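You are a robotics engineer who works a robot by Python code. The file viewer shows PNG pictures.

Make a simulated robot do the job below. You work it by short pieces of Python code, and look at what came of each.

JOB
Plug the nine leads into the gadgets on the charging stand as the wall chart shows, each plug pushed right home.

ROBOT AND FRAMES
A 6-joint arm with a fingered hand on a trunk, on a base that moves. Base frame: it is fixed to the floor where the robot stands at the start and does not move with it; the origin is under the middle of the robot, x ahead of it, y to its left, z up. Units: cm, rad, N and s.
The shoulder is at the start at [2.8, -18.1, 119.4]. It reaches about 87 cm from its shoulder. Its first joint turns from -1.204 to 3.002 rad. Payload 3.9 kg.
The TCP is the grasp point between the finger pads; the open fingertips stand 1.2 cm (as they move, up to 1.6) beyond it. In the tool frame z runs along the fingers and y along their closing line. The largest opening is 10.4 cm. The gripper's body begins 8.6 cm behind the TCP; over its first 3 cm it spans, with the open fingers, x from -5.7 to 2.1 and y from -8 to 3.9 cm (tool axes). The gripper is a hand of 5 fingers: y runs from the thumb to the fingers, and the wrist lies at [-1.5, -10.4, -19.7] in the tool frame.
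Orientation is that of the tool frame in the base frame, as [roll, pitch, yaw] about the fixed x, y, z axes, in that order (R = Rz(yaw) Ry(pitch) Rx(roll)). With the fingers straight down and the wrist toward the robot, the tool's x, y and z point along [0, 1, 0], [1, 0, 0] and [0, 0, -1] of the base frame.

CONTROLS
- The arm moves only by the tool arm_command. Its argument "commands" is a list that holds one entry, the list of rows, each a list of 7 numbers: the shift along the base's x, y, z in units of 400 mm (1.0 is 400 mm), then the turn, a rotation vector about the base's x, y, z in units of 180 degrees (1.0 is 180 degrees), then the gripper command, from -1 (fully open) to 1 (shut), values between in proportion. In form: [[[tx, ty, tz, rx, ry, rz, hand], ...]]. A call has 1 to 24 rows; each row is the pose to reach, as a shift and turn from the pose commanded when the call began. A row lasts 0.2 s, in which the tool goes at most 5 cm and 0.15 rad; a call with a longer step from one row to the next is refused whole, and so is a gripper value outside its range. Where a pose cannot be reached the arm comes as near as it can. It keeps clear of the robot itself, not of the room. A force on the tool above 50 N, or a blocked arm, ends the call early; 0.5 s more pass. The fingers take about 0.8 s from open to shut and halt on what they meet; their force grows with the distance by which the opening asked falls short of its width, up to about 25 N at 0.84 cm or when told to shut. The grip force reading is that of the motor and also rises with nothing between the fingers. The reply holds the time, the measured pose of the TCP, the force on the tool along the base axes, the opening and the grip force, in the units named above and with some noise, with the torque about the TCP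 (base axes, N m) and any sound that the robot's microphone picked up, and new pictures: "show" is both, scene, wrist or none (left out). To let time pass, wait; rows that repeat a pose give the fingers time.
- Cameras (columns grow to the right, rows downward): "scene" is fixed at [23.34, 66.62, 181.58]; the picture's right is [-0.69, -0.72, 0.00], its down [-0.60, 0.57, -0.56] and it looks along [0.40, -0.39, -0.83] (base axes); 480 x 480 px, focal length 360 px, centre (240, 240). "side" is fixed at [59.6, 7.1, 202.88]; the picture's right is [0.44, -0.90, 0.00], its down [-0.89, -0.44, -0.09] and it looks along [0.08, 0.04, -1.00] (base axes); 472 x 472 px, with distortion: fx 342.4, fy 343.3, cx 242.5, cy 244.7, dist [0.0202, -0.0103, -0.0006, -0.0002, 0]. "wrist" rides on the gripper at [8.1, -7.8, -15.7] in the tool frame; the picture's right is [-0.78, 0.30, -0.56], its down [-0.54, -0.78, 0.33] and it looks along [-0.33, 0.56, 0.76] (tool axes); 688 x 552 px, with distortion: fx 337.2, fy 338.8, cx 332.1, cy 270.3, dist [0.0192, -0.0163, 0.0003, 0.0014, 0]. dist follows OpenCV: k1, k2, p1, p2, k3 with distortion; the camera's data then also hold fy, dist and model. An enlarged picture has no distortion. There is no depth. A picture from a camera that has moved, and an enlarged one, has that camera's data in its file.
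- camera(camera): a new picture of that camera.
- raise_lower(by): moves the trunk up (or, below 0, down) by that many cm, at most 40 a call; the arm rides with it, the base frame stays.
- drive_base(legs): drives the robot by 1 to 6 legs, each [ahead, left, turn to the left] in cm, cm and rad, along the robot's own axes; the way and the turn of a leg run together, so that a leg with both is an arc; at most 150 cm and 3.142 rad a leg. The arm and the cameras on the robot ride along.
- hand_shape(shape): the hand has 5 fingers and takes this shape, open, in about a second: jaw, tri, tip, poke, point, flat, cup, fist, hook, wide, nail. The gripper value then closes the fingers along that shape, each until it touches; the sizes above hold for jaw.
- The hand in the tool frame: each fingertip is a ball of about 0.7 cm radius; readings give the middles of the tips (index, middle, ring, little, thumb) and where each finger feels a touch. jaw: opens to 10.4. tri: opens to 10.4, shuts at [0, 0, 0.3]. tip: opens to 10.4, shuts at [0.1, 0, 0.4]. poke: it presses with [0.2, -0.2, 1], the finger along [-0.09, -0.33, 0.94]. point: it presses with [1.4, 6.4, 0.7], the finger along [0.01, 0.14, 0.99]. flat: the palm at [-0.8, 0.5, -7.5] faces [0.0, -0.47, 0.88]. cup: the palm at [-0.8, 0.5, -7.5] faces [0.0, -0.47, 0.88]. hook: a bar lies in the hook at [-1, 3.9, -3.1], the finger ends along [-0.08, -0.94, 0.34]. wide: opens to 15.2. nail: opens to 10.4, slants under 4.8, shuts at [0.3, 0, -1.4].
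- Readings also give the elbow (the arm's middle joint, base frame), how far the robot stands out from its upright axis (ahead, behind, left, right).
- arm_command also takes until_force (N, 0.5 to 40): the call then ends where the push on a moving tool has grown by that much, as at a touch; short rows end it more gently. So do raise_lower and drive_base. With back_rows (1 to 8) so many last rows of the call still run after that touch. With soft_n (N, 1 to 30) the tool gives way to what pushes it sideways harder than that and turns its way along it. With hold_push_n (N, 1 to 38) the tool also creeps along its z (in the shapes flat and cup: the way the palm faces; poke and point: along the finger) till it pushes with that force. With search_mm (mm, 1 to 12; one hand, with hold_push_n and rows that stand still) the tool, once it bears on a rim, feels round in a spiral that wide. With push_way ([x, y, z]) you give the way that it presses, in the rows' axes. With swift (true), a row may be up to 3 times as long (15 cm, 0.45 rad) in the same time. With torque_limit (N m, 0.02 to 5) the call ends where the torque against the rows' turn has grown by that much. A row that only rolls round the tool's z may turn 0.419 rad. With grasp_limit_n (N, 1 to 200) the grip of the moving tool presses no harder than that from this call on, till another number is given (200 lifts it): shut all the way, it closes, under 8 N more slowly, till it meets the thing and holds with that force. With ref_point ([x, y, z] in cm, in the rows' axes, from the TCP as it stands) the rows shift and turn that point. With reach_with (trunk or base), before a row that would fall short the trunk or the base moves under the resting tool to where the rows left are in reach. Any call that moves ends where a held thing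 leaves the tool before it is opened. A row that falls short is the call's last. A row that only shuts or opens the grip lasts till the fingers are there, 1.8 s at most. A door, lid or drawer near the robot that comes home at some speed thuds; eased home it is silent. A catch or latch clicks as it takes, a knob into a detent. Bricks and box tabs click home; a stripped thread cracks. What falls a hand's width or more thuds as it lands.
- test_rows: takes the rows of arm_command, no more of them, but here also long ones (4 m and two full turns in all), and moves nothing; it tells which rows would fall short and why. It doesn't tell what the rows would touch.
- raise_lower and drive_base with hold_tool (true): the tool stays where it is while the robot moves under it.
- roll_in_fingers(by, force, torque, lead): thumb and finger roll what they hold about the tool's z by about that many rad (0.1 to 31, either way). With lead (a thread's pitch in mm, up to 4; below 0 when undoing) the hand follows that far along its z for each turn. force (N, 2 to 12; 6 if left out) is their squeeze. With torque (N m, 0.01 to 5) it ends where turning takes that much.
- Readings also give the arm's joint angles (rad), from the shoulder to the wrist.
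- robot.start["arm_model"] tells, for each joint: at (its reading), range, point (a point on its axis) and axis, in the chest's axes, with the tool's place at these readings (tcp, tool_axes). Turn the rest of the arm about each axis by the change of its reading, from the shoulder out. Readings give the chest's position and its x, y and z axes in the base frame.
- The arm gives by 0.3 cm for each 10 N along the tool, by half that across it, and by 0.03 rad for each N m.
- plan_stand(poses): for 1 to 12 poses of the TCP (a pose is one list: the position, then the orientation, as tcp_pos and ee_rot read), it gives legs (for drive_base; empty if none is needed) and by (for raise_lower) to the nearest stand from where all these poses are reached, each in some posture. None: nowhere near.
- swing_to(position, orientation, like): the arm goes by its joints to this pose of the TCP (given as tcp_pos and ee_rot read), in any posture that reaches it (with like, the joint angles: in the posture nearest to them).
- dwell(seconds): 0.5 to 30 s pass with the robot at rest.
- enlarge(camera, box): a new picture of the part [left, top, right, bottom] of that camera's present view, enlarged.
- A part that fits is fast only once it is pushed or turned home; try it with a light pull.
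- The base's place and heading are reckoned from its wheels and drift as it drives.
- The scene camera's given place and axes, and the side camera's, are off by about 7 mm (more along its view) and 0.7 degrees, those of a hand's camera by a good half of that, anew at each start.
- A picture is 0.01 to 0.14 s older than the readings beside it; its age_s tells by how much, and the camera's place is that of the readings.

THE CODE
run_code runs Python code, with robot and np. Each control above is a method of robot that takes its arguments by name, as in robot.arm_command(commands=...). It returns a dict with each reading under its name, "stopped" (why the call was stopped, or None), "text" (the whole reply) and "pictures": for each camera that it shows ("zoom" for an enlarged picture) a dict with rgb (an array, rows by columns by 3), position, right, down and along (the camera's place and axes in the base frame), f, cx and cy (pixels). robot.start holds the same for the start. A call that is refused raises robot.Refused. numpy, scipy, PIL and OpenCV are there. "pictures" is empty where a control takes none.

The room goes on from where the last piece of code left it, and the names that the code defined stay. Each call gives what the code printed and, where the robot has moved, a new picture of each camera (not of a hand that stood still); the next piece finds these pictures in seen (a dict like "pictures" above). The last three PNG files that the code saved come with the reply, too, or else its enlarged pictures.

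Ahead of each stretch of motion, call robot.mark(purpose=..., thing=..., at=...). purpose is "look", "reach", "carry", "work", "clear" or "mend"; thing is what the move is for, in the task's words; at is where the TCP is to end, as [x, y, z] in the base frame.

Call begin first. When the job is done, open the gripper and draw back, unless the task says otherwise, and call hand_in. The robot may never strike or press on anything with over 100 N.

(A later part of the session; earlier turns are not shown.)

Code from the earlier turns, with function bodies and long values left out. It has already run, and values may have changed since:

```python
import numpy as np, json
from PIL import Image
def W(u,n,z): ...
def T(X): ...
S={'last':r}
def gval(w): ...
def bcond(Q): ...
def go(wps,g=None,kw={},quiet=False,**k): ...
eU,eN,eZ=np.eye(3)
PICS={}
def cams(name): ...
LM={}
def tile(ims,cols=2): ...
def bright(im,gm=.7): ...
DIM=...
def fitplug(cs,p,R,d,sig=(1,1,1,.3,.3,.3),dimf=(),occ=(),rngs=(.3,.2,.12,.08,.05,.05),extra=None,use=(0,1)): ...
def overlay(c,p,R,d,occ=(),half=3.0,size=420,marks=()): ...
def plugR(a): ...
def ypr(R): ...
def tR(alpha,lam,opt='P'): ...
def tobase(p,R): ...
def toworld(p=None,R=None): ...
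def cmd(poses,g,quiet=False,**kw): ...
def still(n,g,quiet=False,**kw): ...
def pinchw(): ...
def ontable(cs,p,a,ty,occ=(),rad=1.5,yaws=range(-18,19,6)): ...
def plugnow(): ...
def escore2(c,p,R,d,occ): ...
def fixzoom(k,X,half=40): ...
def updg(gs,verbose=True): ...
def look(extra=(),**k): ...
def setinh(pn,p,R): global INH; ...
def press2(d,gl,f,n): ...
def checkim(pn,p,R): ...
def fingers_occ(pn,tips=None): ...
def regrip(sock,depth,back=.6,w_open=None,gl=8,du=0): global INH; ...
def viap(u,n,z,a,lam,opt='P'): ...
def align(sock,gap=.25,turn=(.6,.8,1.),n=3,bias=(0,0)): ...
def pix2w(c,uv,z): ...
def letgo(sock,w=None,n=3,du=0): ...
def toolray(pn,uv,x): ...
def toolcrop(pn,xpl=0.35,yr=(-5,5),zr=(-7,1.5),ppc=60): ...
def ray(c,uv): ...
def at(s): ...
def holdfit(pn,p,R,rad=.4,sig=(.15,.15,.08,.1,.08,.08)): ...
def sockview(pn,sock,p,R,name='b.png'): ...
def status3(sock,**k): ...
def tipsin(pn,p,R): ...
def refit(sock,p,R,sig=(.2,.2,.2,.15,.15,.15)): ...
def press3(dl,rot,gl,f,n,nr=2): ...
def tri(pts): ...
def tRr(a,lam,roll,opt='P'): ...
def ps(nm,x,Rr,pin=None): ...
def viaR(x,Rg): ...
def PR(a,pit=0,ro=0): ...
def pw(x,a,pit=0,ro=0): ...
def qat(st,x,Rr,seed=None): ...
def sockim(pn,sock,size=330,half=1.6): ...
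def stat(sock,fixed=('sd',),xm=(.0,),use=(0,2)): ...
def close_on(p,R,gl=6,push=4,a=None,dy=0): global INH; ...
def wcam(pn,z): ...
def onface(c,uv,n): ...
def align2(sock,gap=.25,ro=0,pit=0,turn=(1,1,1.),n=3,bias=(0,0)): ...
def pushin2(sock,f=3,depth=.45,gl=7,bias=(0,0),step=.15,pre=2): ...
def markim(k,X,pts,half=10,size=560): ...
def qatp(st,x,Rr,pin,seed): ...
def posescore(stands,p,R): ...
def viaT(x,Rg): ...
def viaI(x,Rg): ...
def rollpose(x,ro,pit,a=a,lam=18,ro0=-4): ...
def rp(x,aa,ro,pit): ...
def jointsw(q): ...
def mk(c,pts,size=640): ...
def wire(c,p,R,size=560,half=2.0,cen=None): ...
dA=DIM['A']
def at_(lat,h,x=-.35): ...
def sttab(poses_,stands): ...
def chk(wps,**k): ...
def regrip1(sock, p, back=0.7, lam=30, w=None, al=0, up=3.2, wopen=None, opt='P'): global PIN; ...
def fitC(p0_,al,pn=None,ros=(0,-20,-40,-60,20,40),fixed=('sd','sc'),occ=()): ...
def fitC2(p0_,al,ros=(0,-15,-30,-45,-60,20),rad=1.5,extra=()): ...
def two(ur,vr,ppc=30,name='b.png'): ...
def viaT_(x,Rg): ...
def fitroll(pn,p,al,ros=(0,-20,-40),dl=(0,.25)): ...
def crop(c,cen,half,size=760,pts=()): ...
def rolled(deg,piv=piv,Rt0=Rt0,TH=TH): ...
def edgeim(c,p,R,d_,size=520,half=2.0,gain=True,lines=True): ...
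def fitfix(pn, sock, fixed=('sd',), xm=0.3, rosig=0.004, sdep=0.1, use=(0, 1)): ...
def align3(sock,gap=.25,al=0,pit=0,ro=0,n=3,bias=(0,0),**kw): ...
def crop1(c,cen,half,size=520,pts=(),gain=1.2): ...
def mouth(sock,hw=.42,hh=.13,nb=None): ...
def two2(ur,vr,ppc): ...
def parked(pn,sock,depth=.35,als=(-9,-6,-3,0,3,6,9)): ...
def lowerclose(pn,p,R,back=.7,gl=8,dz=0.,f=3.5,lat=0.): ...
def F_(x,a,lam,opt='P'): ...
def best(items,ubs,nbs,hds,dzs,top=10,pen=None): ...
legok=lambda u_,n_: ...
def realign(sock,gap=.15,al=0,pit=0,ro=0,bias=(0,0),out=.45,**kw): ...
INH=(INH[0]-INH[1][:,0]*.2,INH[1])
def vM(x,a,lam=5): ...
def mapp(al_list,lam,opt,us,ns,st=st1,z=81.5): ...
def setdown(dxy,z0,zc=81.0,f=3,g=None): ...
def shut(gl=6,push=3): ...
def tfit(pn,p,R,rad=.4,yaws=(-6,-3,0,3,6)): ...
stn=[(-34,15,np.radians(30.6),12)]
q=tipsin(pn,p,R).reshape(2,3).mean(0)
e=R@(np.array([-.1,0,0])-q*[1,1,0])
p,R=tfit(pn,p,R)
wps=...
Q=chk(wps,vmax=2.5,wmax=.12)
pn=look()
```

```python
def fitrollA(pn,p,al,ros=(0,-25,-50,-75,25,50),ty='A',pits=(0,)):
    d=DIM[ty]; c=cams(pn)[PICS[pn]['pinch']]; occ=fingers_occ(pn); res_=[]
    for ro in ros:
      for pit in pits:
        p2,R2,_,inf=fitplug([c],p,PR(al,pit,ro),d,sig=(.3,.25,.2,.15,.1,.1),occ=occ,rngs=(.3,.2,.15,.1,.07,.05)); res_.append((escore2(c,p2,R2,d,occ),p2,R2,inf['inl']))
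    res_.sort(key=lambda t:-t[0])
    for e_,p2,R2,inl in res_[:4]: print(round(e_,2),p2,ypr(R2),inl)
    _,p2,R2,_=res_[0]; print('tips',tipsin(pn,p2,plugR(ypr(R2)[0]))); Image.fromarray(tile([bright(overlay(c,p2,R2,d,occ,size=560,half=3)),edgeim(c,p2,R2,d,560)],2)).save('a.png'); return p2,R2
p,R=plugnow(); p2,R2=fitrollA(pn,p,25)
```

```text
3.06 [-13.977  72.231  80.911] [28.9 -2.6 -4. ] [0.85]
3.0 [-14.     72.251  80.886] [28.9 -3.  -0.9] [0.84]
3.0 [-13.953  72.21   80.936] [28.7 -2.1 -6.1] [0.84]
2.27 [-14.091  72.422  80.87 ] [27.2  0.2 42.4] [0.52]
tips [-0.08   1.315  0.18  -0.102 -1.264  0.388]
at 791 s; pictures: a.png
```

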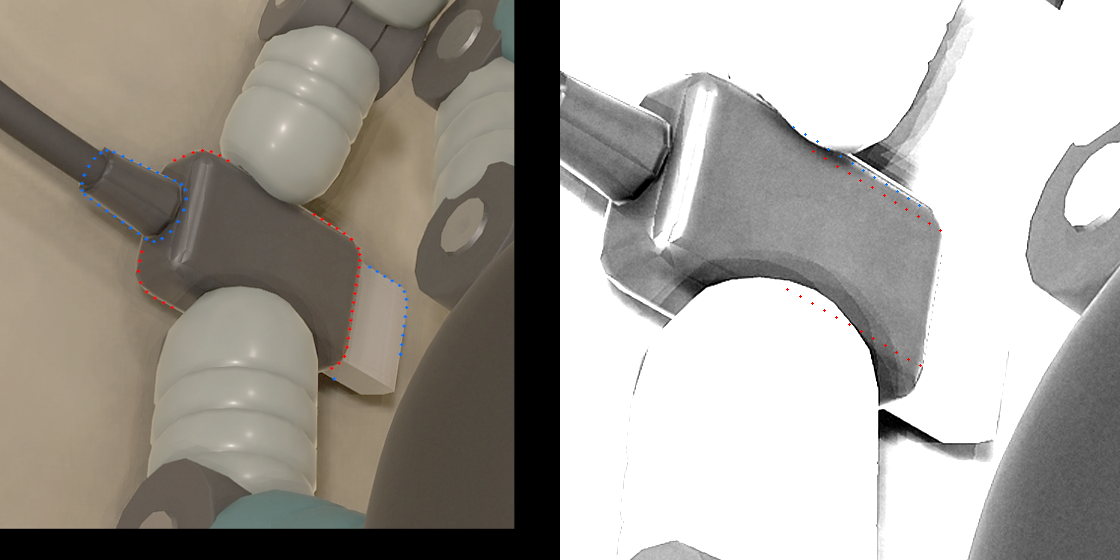

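```python
setinh(pn,p2,R2)
pw_,Rw=toworld()
r=cmd([tobase(pw_+[0,0,-.12*i],Rw) for i in range(1,5)],1.0,until_force=1.5)
x0=pinchw(); print(x0)
robot.mark(purpose='reach',thing='black lead USB plug, from behind',at=list(vM([-14.5,72,84.5],-75)[0]))
r=still(3,[gval(1.6),gval(2.2),gval(2.7)],quiet=True)
_,Rw=toworld()
wps=[viaR(x0+[0,-.1,2.0],Rw),vM([-14.8,71.8,84.3],-10),viaR([-15,71.8,84.6],tR(100,0,'P'))]
Q=chk(wps)
assert bcond(Q).max()<-.08 and Q[:,3].min()>.5
r=go(wps)
cs=[fixzoom('sd',[-14,72,81],25),fixzoom('sc',[-14,72,81],25)]
two((-32,2),(88,54),24,'b.png')
```

```text
t 792.5 tcp [-15.758  72.376  79.57 ] F [-0.87  -0.304  0.5  ] w 0.96 gf 7.7 q [ 0.393  0.717  0.913  1.299 -1.59  -1.943] stop stopped in row 3: the force on the tool changed by as much as was asked; the commanded pose now lies on the row's line, as far along as the tool got
    ['touch: [[0.29, 0.81, -1.04], -, -, -, [0.18, -0.79, -1.41]]', "joints allow a turn about the tool's z of: [4.887, -0.349]", "stopped in row 3: the force on the tool changed by as much as was asked; the commanded pose now lies on the row's line, as far along as the tool got"]
[-13.895  71.977  81.267]
rows 15 err 0.0001 margin 0.41 min|j6| 0.73 maxstep 0.23 end [-0.249  0.737  1.724  0.357 -0.875  0.619]
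cond [-0.14 -0.18 -0.21 -0.23 -0.25 -0.26 -0.26 -0.27 -0.26 -0.26 -0.26 -0.28 -0.29 -0.31 -0.33 -0.33] q2min 0.70 body 0.68
every row is in reach
fingertips at the last pose, as now bent (base frame): [[62.8, 42.5, 84.4], [61.3, 40.2, 87.8], [61.9, 38.7, 88.5], [62.4, 37.6, 89.2], [59.1, 40.2, 84.5]]
t 798.2 tcp [-16.087  71.893  82.98 ] F [ 0.818 -0.105 -0.9  ] w 2.75 gf 0.0 q [-0.267  0.749  1.752  0.349 -0.883  0.646] stop None
    ["joints allow a turn about the tool's z of: [2.269, -2.443]"]
at 798 s; pictures: scene, wrist, side, b.png
```

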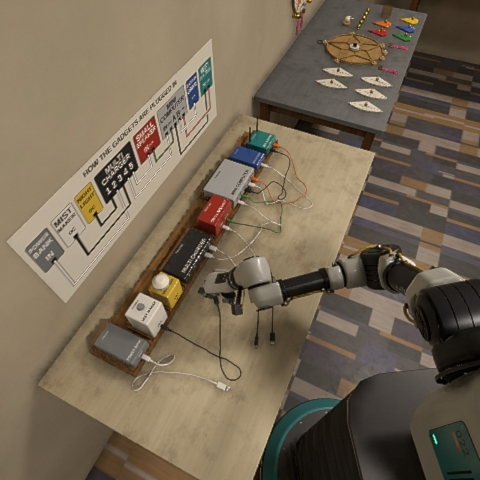

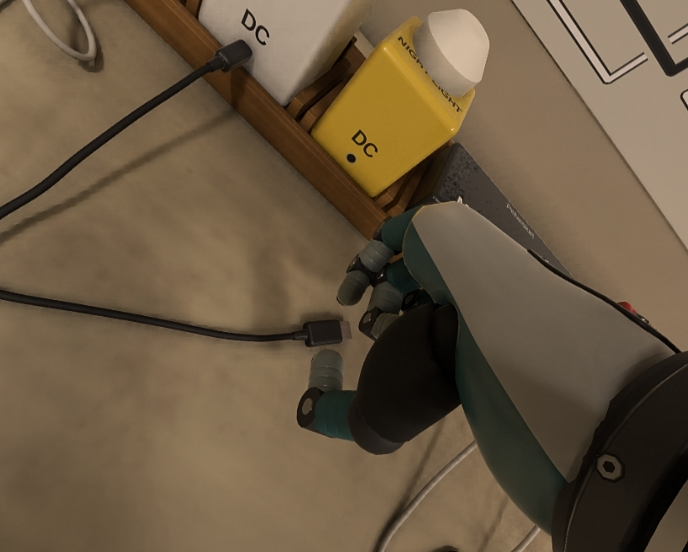

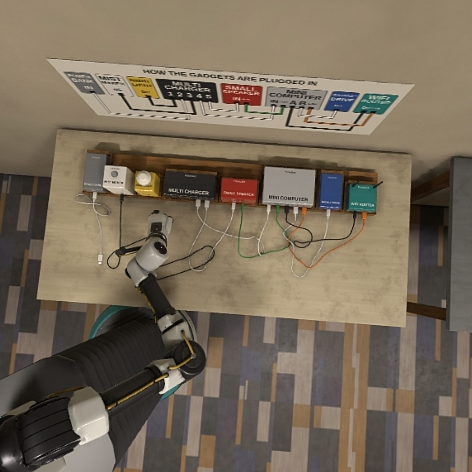

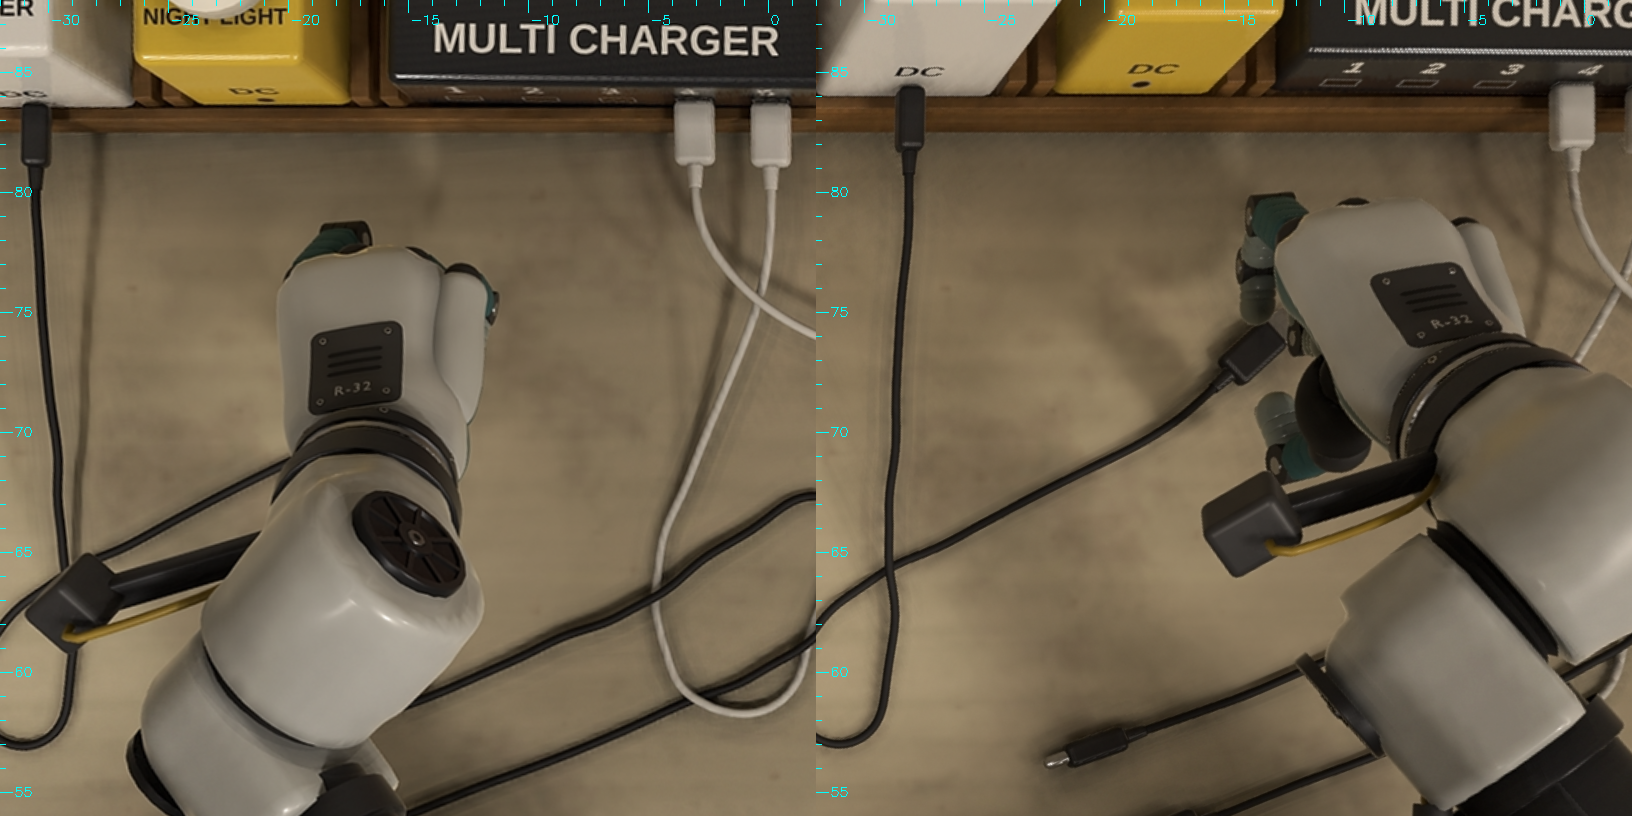

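```python
pn=look(extra=[np.array([-13.9,73.2,80.7])])
cs=[fixzoom('sc',[-14,73,81],25),cams(pn)[-1]]
pA,RA,_,inf=ontable(cs,(-13.9,73.2),-46,'A'); print(pA,ypr(RA),inf['inl'])
Image.fromarray(tile([bright(overlay(c,pA,RA,dA,size=400,half=3)) for c in cs],2)).save('a.png')
aA=ypr(RA)[0]
for lam in (10,14,18,22):
  print(lam,[round(float(F_(pA-RA[:,0]*.6+[0,0,.4],a,lam)(stn)[0]),2) for a in (aA,aA+5,aA+10,aA+15)])
```

```text
w272 n 7 jit [ 0.056 -0.092  0.005 -0.     0.     0.001] tool [-14.707  71.954  82.982]
[-13.947  73.293  80.655] [-47.9  -1.5   0.2] [0.41, 0.71]
10 [0.12, 0.12, 0.14, 0.16]
14 [0.13, 0.14, 0.16, 0.18]
18 [0.14, 0.16, 0.18, 0.21]
22 [0.1, 0.17, 0.21, 0.24]
at 798 s; pictures: a.png
```

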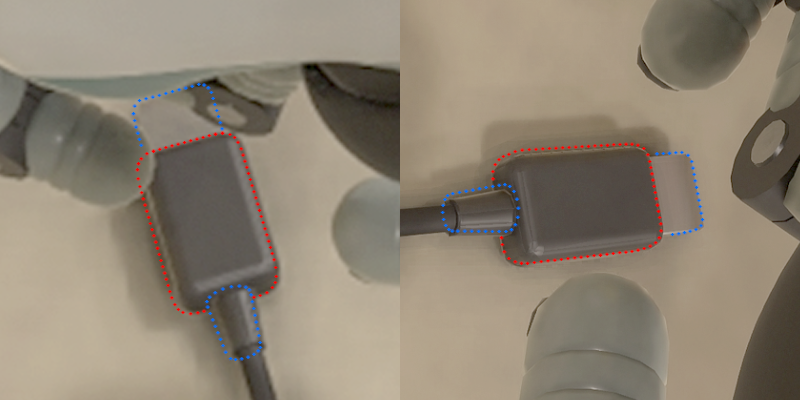

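```python
xg=pA-RA[:,0]*.75
wps=[viaR([-14.8,72.6,84.6],tR(30,10,'P')),viaR([xg[0]-.2,xg[1]-.1,83.6],tR(-28,17,'P')),viaR([xg[0],xg[1],82.4],tR(aA+4,18,'P'))]
Q=chk(wps)
assert bcond(Q).max()<-.08 and Q[:,3].min()>.5
robot.mark(purpose='reach',thing='black lead USB plug, from behind',at=list(wps[-1][0]))
r=go(wps,gval(2.5))
pn=look(); p,R=tfit(pn,pA,plugR(aA))
```

```text
rows 20 err 0.0000 margin 0.15 min|j6| 0.87 maxstep 0.14 end [ 0.499  0.267  0.86  -0.285 -1.857  2.778]
cond [-0.33 -0.34 -0.35 -0.37 -0.38 -0.39 -0.4  -0.4  -0.41 -0.41 -0.42 -0.42 -0.42 -0.41 -0.4  -0.39 -0.37 -0.34 -0.31 -0.27 -0.25] q2min 0.27 body 0.37
every row is in reach
fingertips at the last pose, as now bent (base frame): [[61.1, 39.2, 82.1], [60.0, 42.3, 85.0], [58.5, 43.2, 85.1], [57.3, 43.8, 85.4], [62.6, 43.3, 82.1]]
t 803.4 tcp [-15.833  72.706  80.61 ] F [ 0.575  0.098 -0.7  ] w 2.71 gf 0.1 q [ 0.49   0.265  0.881 -0.286 -1.873  2.772] stop None
    ["joints allow a turn about the tool's z of: [0.175, -5.585]"]
w273 n 5 jit [-0.01   0.027  0.05   0.    -0.     0.   ] tool [-14.277  72.811  80.533]
tfit 3.27 [-13.963  73.171  80.692] [-47.8  -0.1   0.9] [0.84] tips [-0.728 -2.018  1.499 -0.994  2.024  1.497]
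at 803 s; pictures: scene, wrist, side, a.png
```

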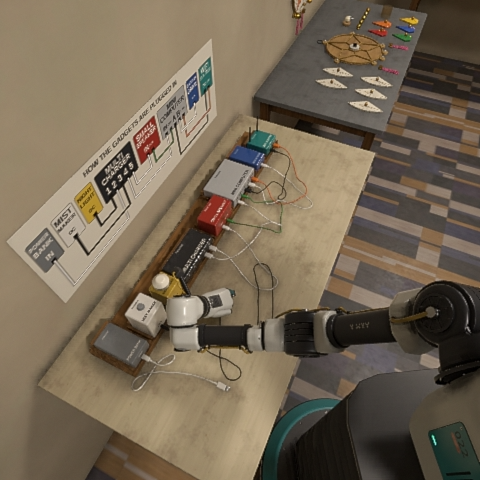

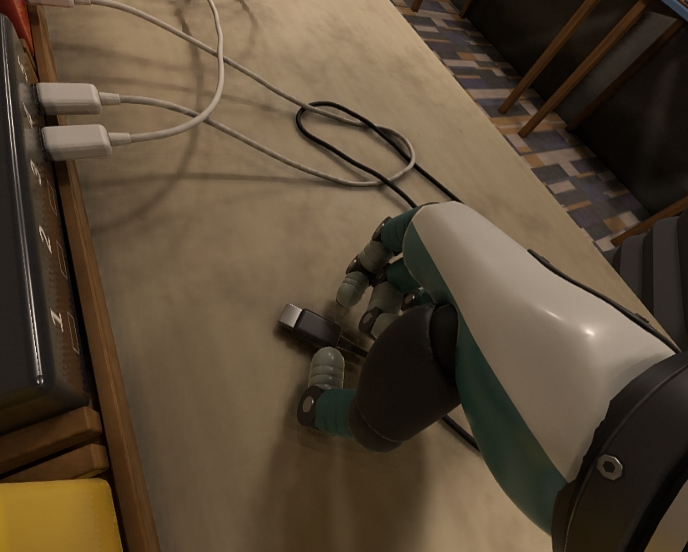

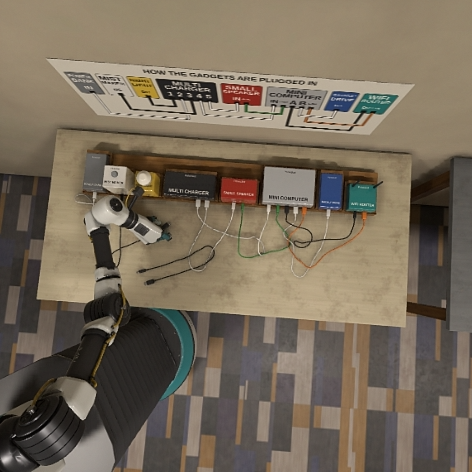

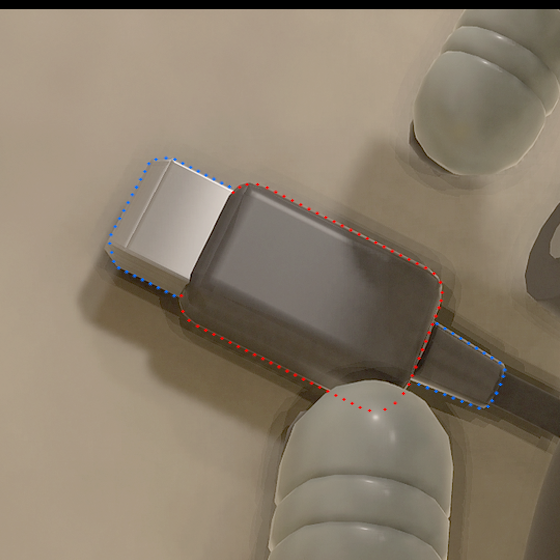

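```python
q=tipsin(pn,p,R).reshape(2,3).mean(0); e=R@(np.array([-.68,0,0])-q*[1,1,0]); print(e)
r=setdown(e,pinchw()[2],f=3)
r=shut(6,3.5)
pn=look(); p,R=tfit(pn,p,R); setinh(pn,p,R); print(INH[0],INH[1])
```

```text
[ 0.136  0.119 -0.   ]
t 805.7 tcp [-15.64   72.953  79.37 ] F [ 0.429 -0.275  0.4  ] w 2.7 gf 0.1 q [ 0.51   0.262  0.81  -0.288 -1.82   2.784] stop stopped in row 9: the force on the tool changed by as much as was asked; the commanded pose now lies on the row's line, as far along as the tool got
    ['touch: [-, -, -, -, [-0.23, -2.11, -0.88]]', "joints allow a turn about the tool's z of: [0.175, -5.585]", "stopped in row 9: the force on the tool changed by as much as was asked; the commanded pose now lies on the row's line, as far along as the tool got"]
pinch at [-14.294  73.057  81.009]
t 807.8 tcp [-15.612  72.942  79.19 ] F [-0.041  0.445  5.6  ] w 1.22 gf 6.3 q [ 0.513  0.26   0.799 -0.29  -1.815  2.787] stop None
    ['mean force: [0.1, 0.41, 2.99]', 'touch: [[0.04, 0.89, -1.02], -, -, -, [0.09, -1.07, -1.24]]', "joints allow a turn about the tool's z of: [0.175, -5.585]"]
[[0.33, 1.32, -1.41], [-0.83, -0.35, -5.5], [-2.52, -0.74, -6.15], [-3.62, -0.69, -6.81], [0.35, -1.43, -1.61]]
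w274 n 5 jit [ 0.081 -0.072  0.112  0.    -0.001  0.   ] tool [-14.127  73.012  79.298]
tfit 3.66 [-13.949  73.237  80.695] [-47.5  -0.1   0.5] [0.86] tips [-0.413 -1.36   0.241 -0.632  1.384  0.404]
[ 0.697 -0.023 -1.244] [[ 0.95   0.065  0.305]
 [ 0.064 -0.998  0.012]
 [ 0.306  0.008 -0.952]]
at 808 s; pictures: scene, wrist, side, a.png
```

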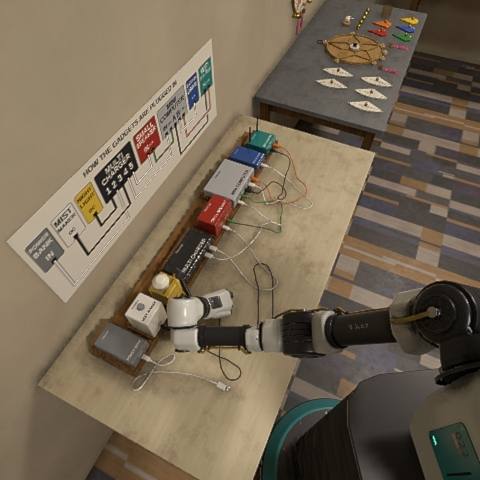

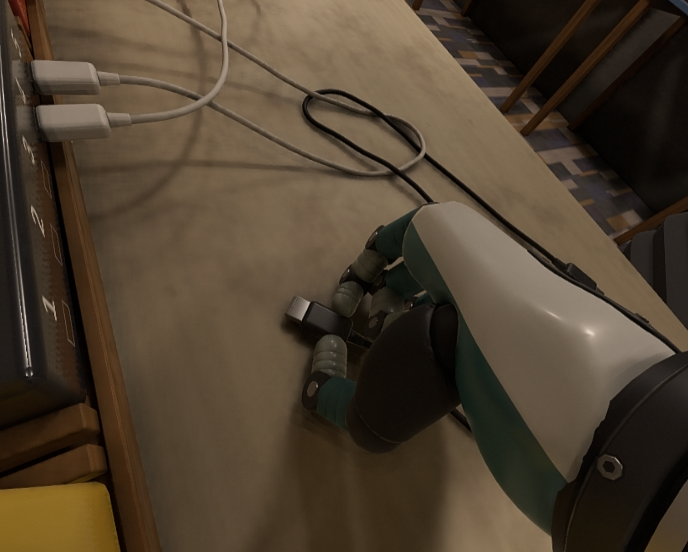

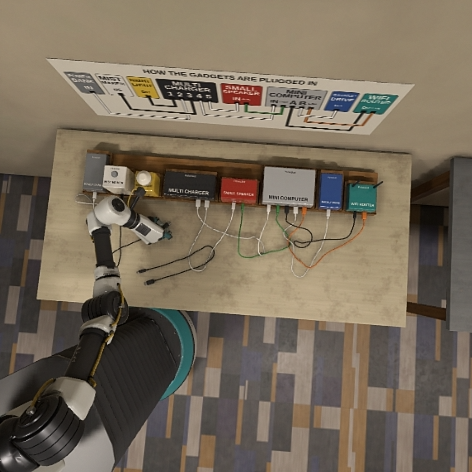

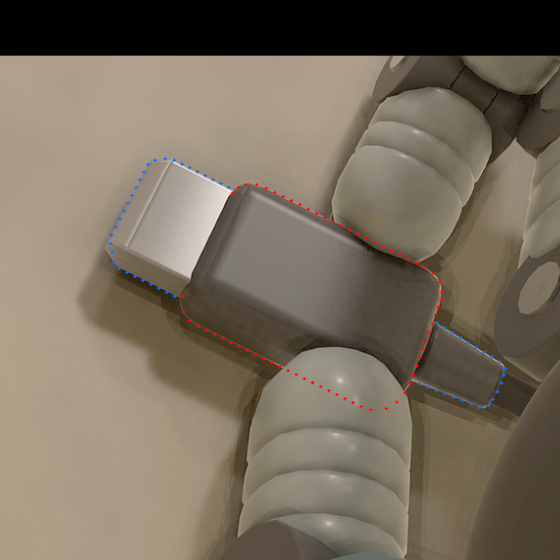

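```python
X=LM['s_C3']['X']; print(X); Lt=dA['L']/2+dA['ml']
wps=[pw([p[0]+.2,p[1]+.1,81.6],-47),pw([-10,74.5,83.3],-30),pw([-6.6,77.3,84.4],-8),pw([X[0]-.1,X[1]-Lt-1.1,X[2]+.1],0)]
Q=chk(wps,vmax=2.2,wmax=.1)
assert bcond(Q).max()<-.08 and Q[:,3].min()>.5
robot.mark(purpose='carry',thing='black lead USB plug to charger socket 3',at=list(wps[-1][0]))
r=go(wps,1.0,vmax=2.2,wmax=.1,kw=dict(grasp_limit_n=7))
updg(['CH'])
pn=mouth('C3',.6,.22,nb=LM['s_C4']['X']-eN*1.5)
p,R=fitfix(pn,'C3',rosig=.06)
```

```text
[-5.618 83.047 84.251]
rows 9 err 0.0001 margin 0.18 min|j6| 1.40 maxstep 0.12 end [ 0.215  0.509  1.174 -0.223 -1.402  2.067]
cond [-0.22 -0.24 -0.28 -0.31 -0.33 -0.34 -0.35 -0.35 -0.34 -0.34] q2min 0.26 body 0.47
every row is in reach
fingertips at the last pose, as now bent (base frame): [[71.8, 34.5, 84.2], [68.9, 35.0, 87.8], [67.2, 34.5, 87.9], [66.1, 34.0, 88.2], [70.6, 36.9, 84.4]]
t 810.2 tcp [-7.422 79.513 82.59 ] F [ 0.354 -2.393  0.3  ] w 1.09 gf 5.9 q [ 0.202  0.508  1.201 -0.222 -1.414  2.077] stop None
    ['touch: [[0.33, 0.7, -1.32], -, -, -, [0.28, -0.92, -1.33]]', "joints allow a turn about the tool's z of: [1.222, -1.745]"]
CH shift [-0.002  0.099] turn 0.01 deg 4
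plug [-5.927 79.705 84.069] [-0.3  1.4  5.6] [0.87, 0.59] inhand [ 0.723 -0.1   -1.24 ] tips [-0.399 -1.28   0.252 -0.627  1.337  0.18 ] tip-socket [-0.367 -1.224 -0.128]
at 810 s; pictures: scene, wrist, side, b.png, a.png
```

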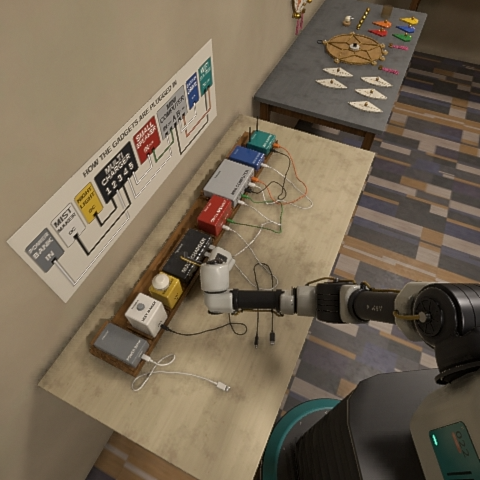

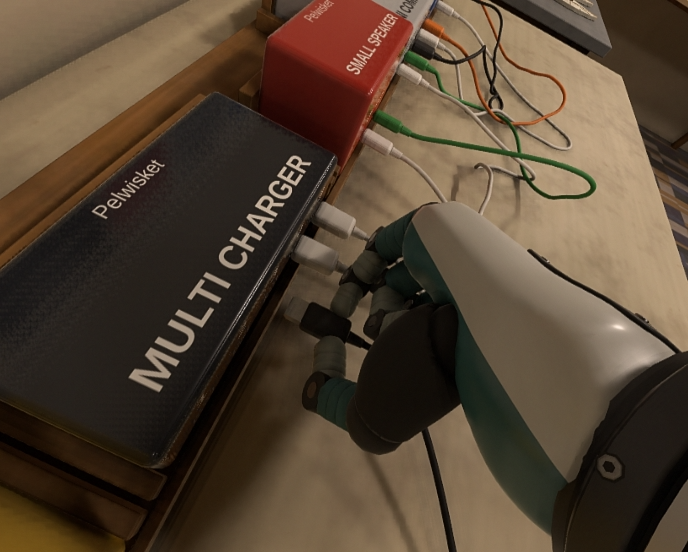

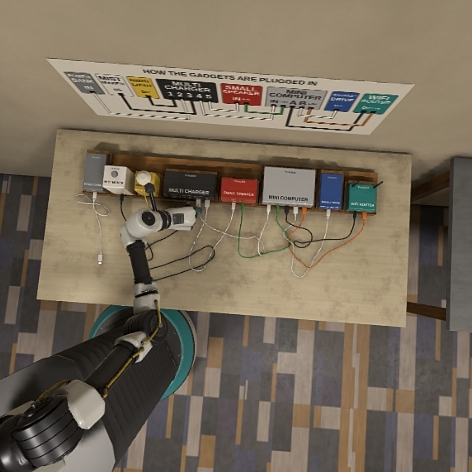

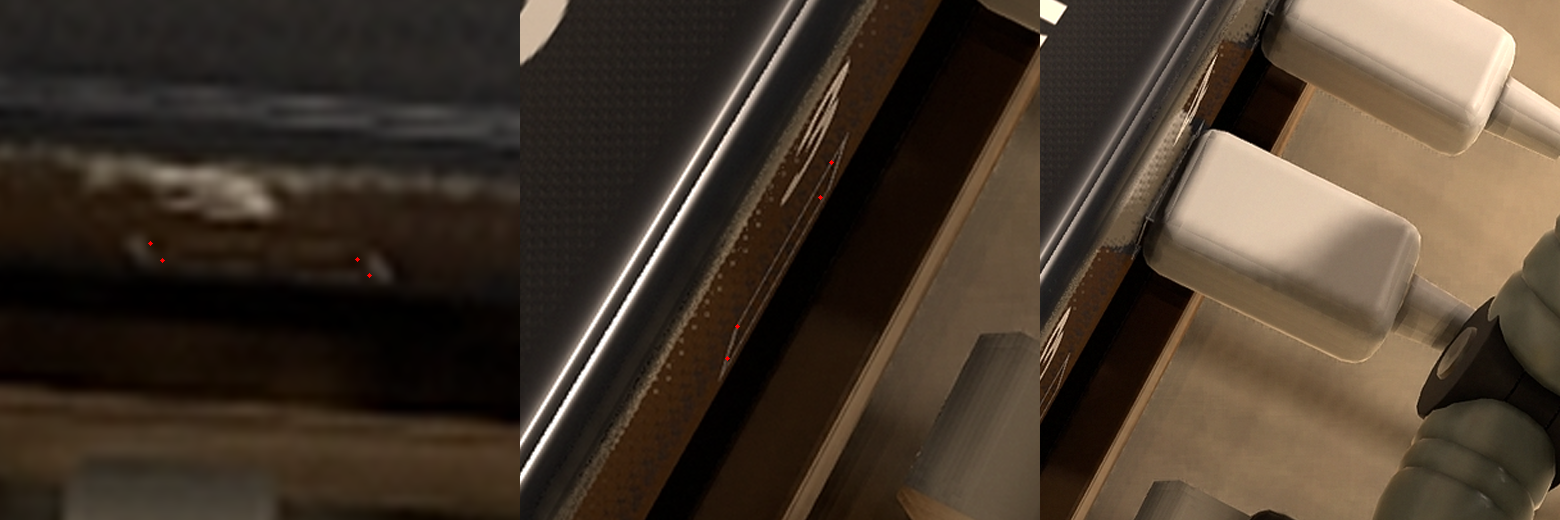

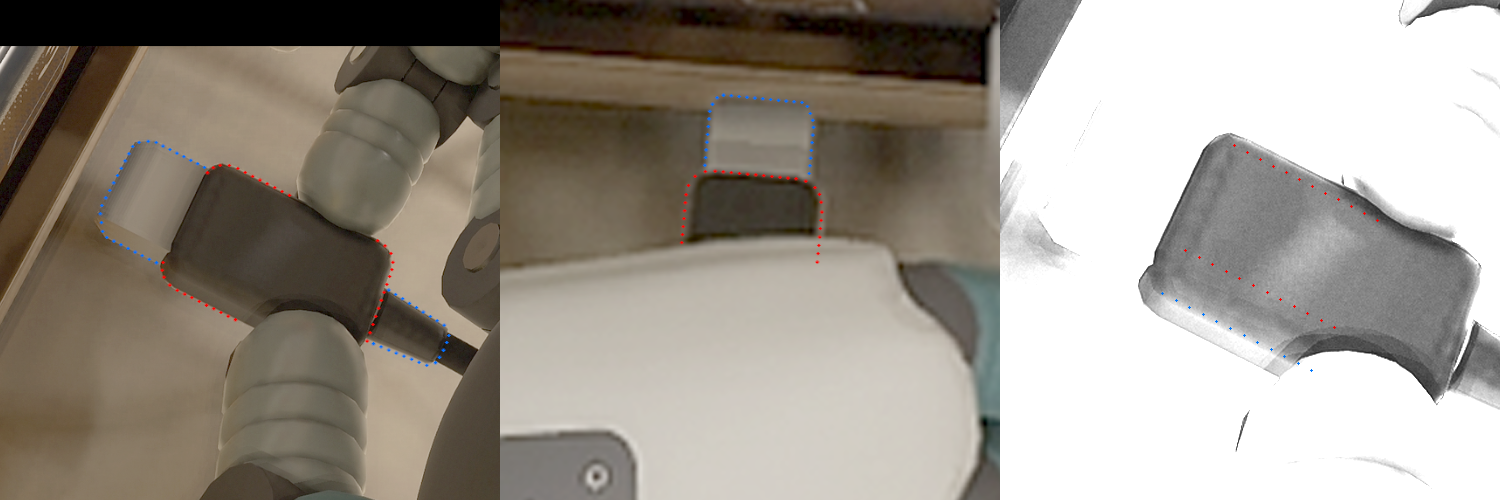

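```python
r=align3('C3',gap=.22,al=0,pit=1.5,ro=-1,n=4,bias=(0,.07))
updg(['CH'])
pn=mouth('C3',.6,.22,nb=LM['s_C4']['X']-eN*1.5)
p,R=fitfix(pn,'C3',rosig=.04)
```

```text
t 811.5 tcp [-6.902 80.459 83.12 ] F [ 0.402 -1.445  0.1  ] w 1.0 gf 2.6 q [ 0.3    0.468  1.059 -0.361 -1.426  2.016] stop None
    ['touch: [[0.27, 0.84, -1.21], -, -, -, [0.2, -0.95, -1.39]]', "joints allow a turn about the tool's z of: [0.873, -1.92]"]
CH shift [-0.002  0.1  ] turn -0.00 deg 4
plug [-5.447 80.748 84.373] [ 0.  -1.4 -0.8] [0.86, 0.44] inhand [ 0.729 -0.081 -1.169] tips [-0.428 -1.255  0.322 -0.65   1.363  0.243] tip-socket [ 0.103 -0.181  0.069]
at 812 s; pictures: scene, wrist, side, b.png, a.png
```

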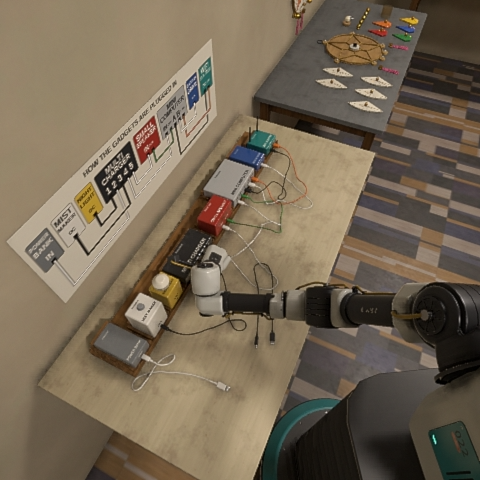

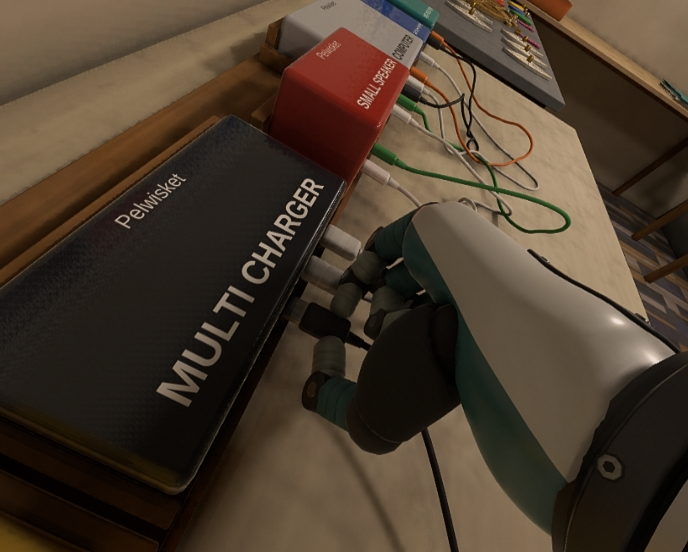

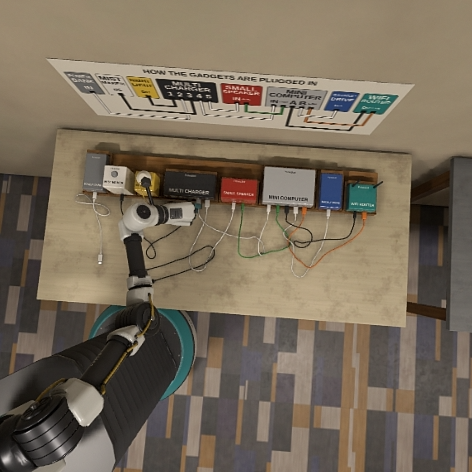

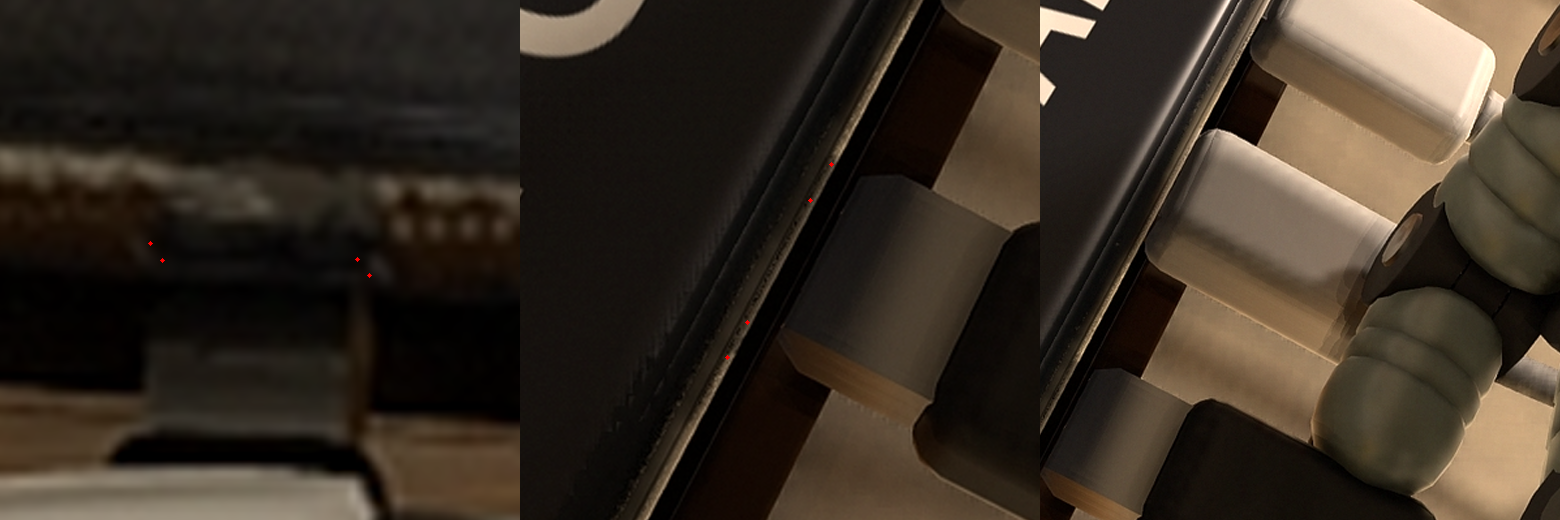

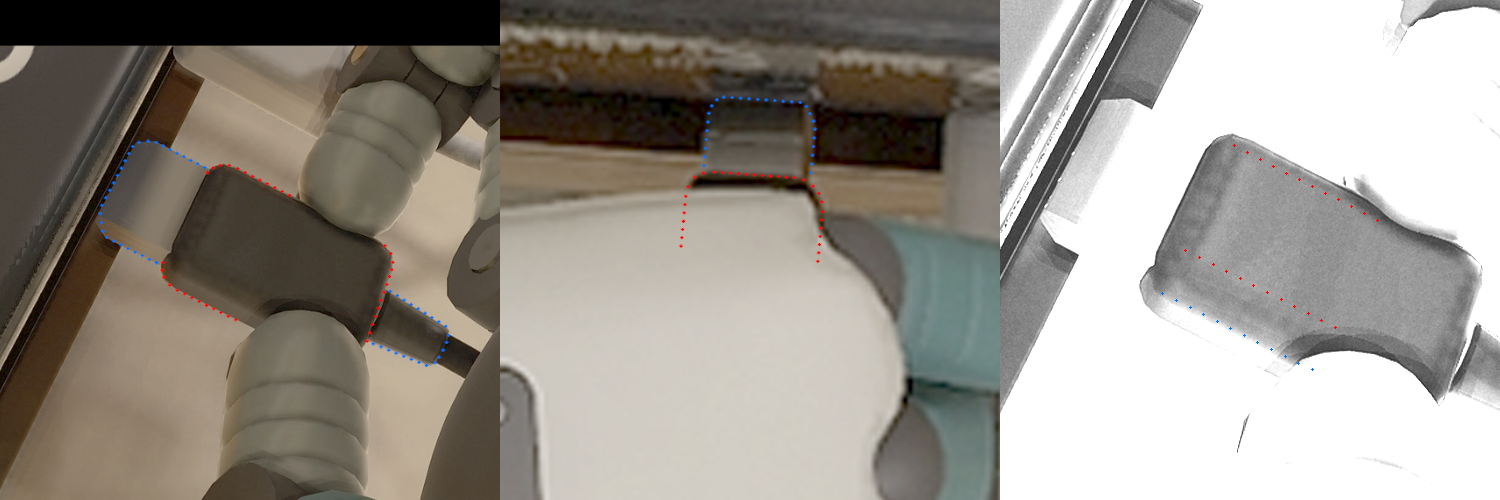

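```python
robot.mark(purpose='work',thing='black lead USB plug into charger socket 3',at=list(W(*(T(S['last']['tcp_pos'])+[0,1.1,0]))))
r=pushin2('C3',f=4,depth=.55,gl=9,bias=(.02,.05),step=.12)
pn=mouth('C3',.6,.22,nb=LM['s_C4']['X']-eN*1.5)
p,R=fitfix(pn,'C3',rosig=.04)
```

```text
t 813.7 tcp [-6.877 81.018 83.16 ] F [-0.171 -4.013  1.2  ] w 0.97 gf 9.3 q [ 0.325  0.466  1.023 -0.368 -1.41   2.012] stop None
    ['touch: [[0.08, 0.8, -1.07], -, -, -, [0.1, -0.83, -1.14]]', "joints allow a turn about the tool's z of: [0.873, -1.92]"]
tip-socket [0.143 0.375 0.115]
plug [-5.412 81.138 84.34 ] [ 1.8 -2.7 -0.6] [0.86, 0.46] inhand [ 0.575 -0.066 -1.126] tips [-0.341 -1.211  0.4   -0.611  1.477  0.207] tip-socket [ 0.068  0.206 -0.014]
at 814 s; pictures: scene, wrist, side, b.png, a.png
```

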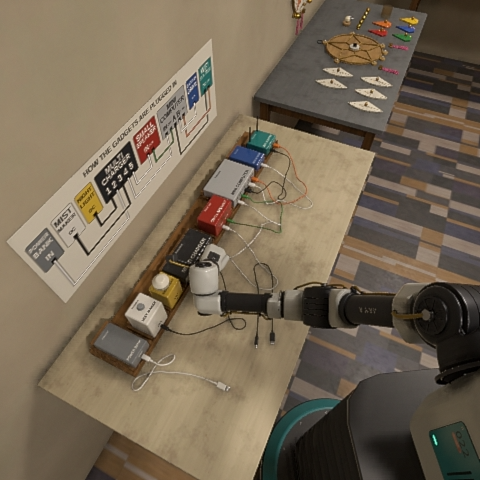

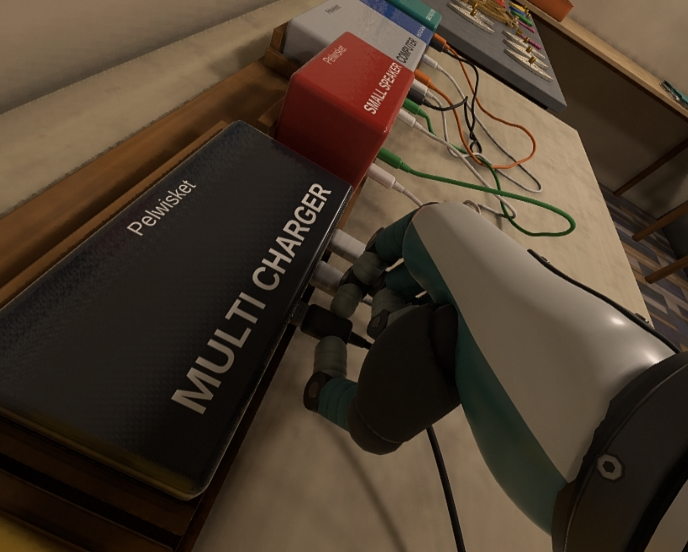

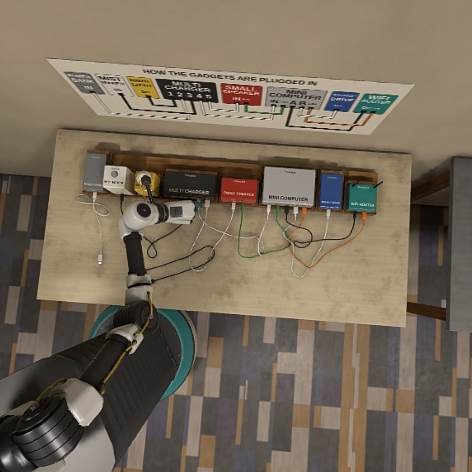

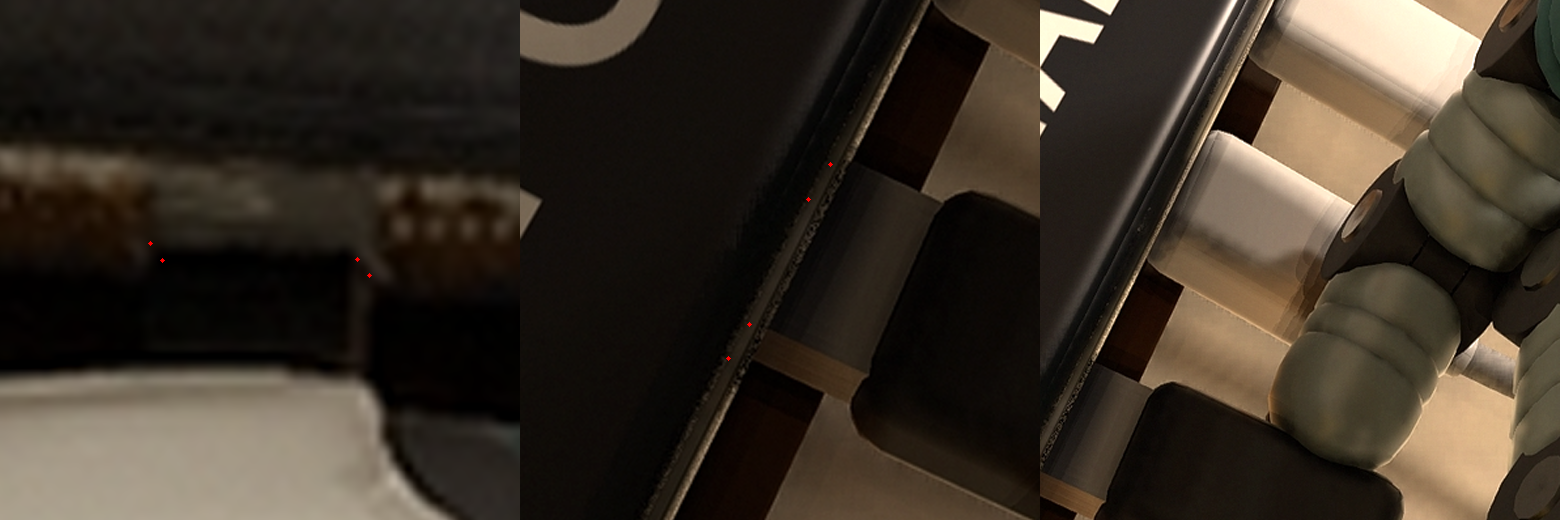

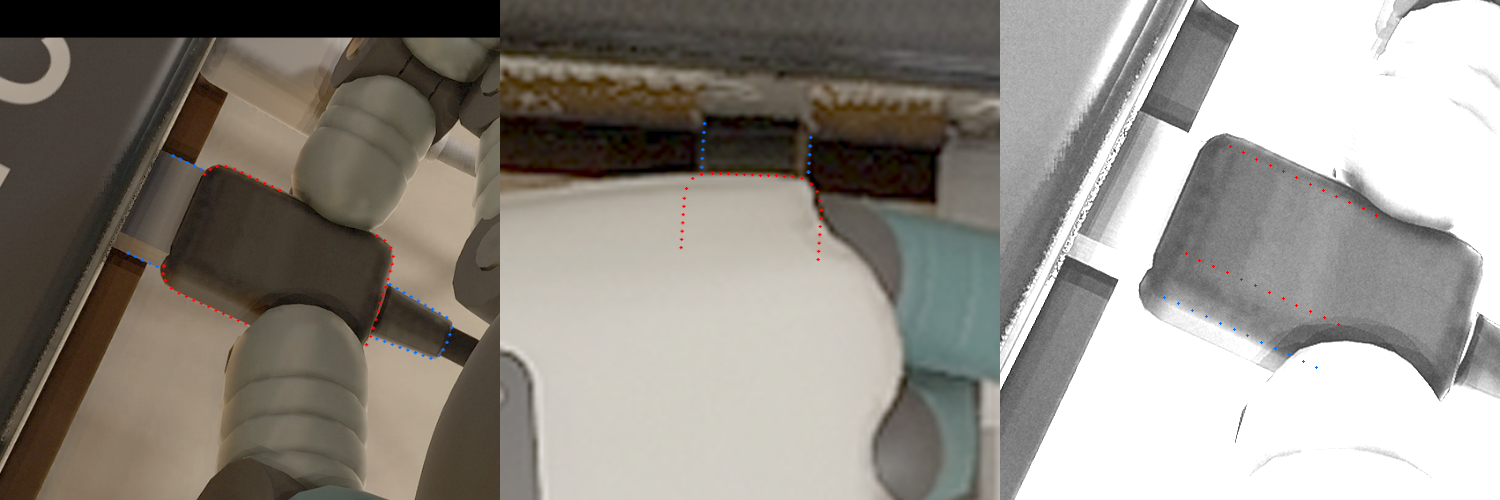

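```python
r=press2((-.13,.03),17,10,7)
pn=mouth('C3',.6,.22,nb=LM['s_C4']['X']-eN*1.5)
p,R=parked(pn,'C3',.45,als=(-4,0,4)); print(r['touch'])
```

```text
t 815.4 tcp [-6.755 81.057 83.08 ] F [  0.43  -11.547   1.5  ] mean [ 1.487 -9.115  1.47 ] gf 16.7 tips [0.39, 1.26, -1.26] [0.13, -1.42, -1.53] [] None
parked 3.93 [-5.346 81.141 84.222] [ 4.4  0.7 -1. ] [0.81] tip-socket [ 0.035  0.206 -0.003] tips [-0.251 -1.226  0.481 -0.546  1.463  0.399]
[[0.21, 0.84, -0.89], None, None, None, [-0.05, -0.86, -1.02]]
at 815 s; pictures: scene, wrist, side, b.png, a.png
```

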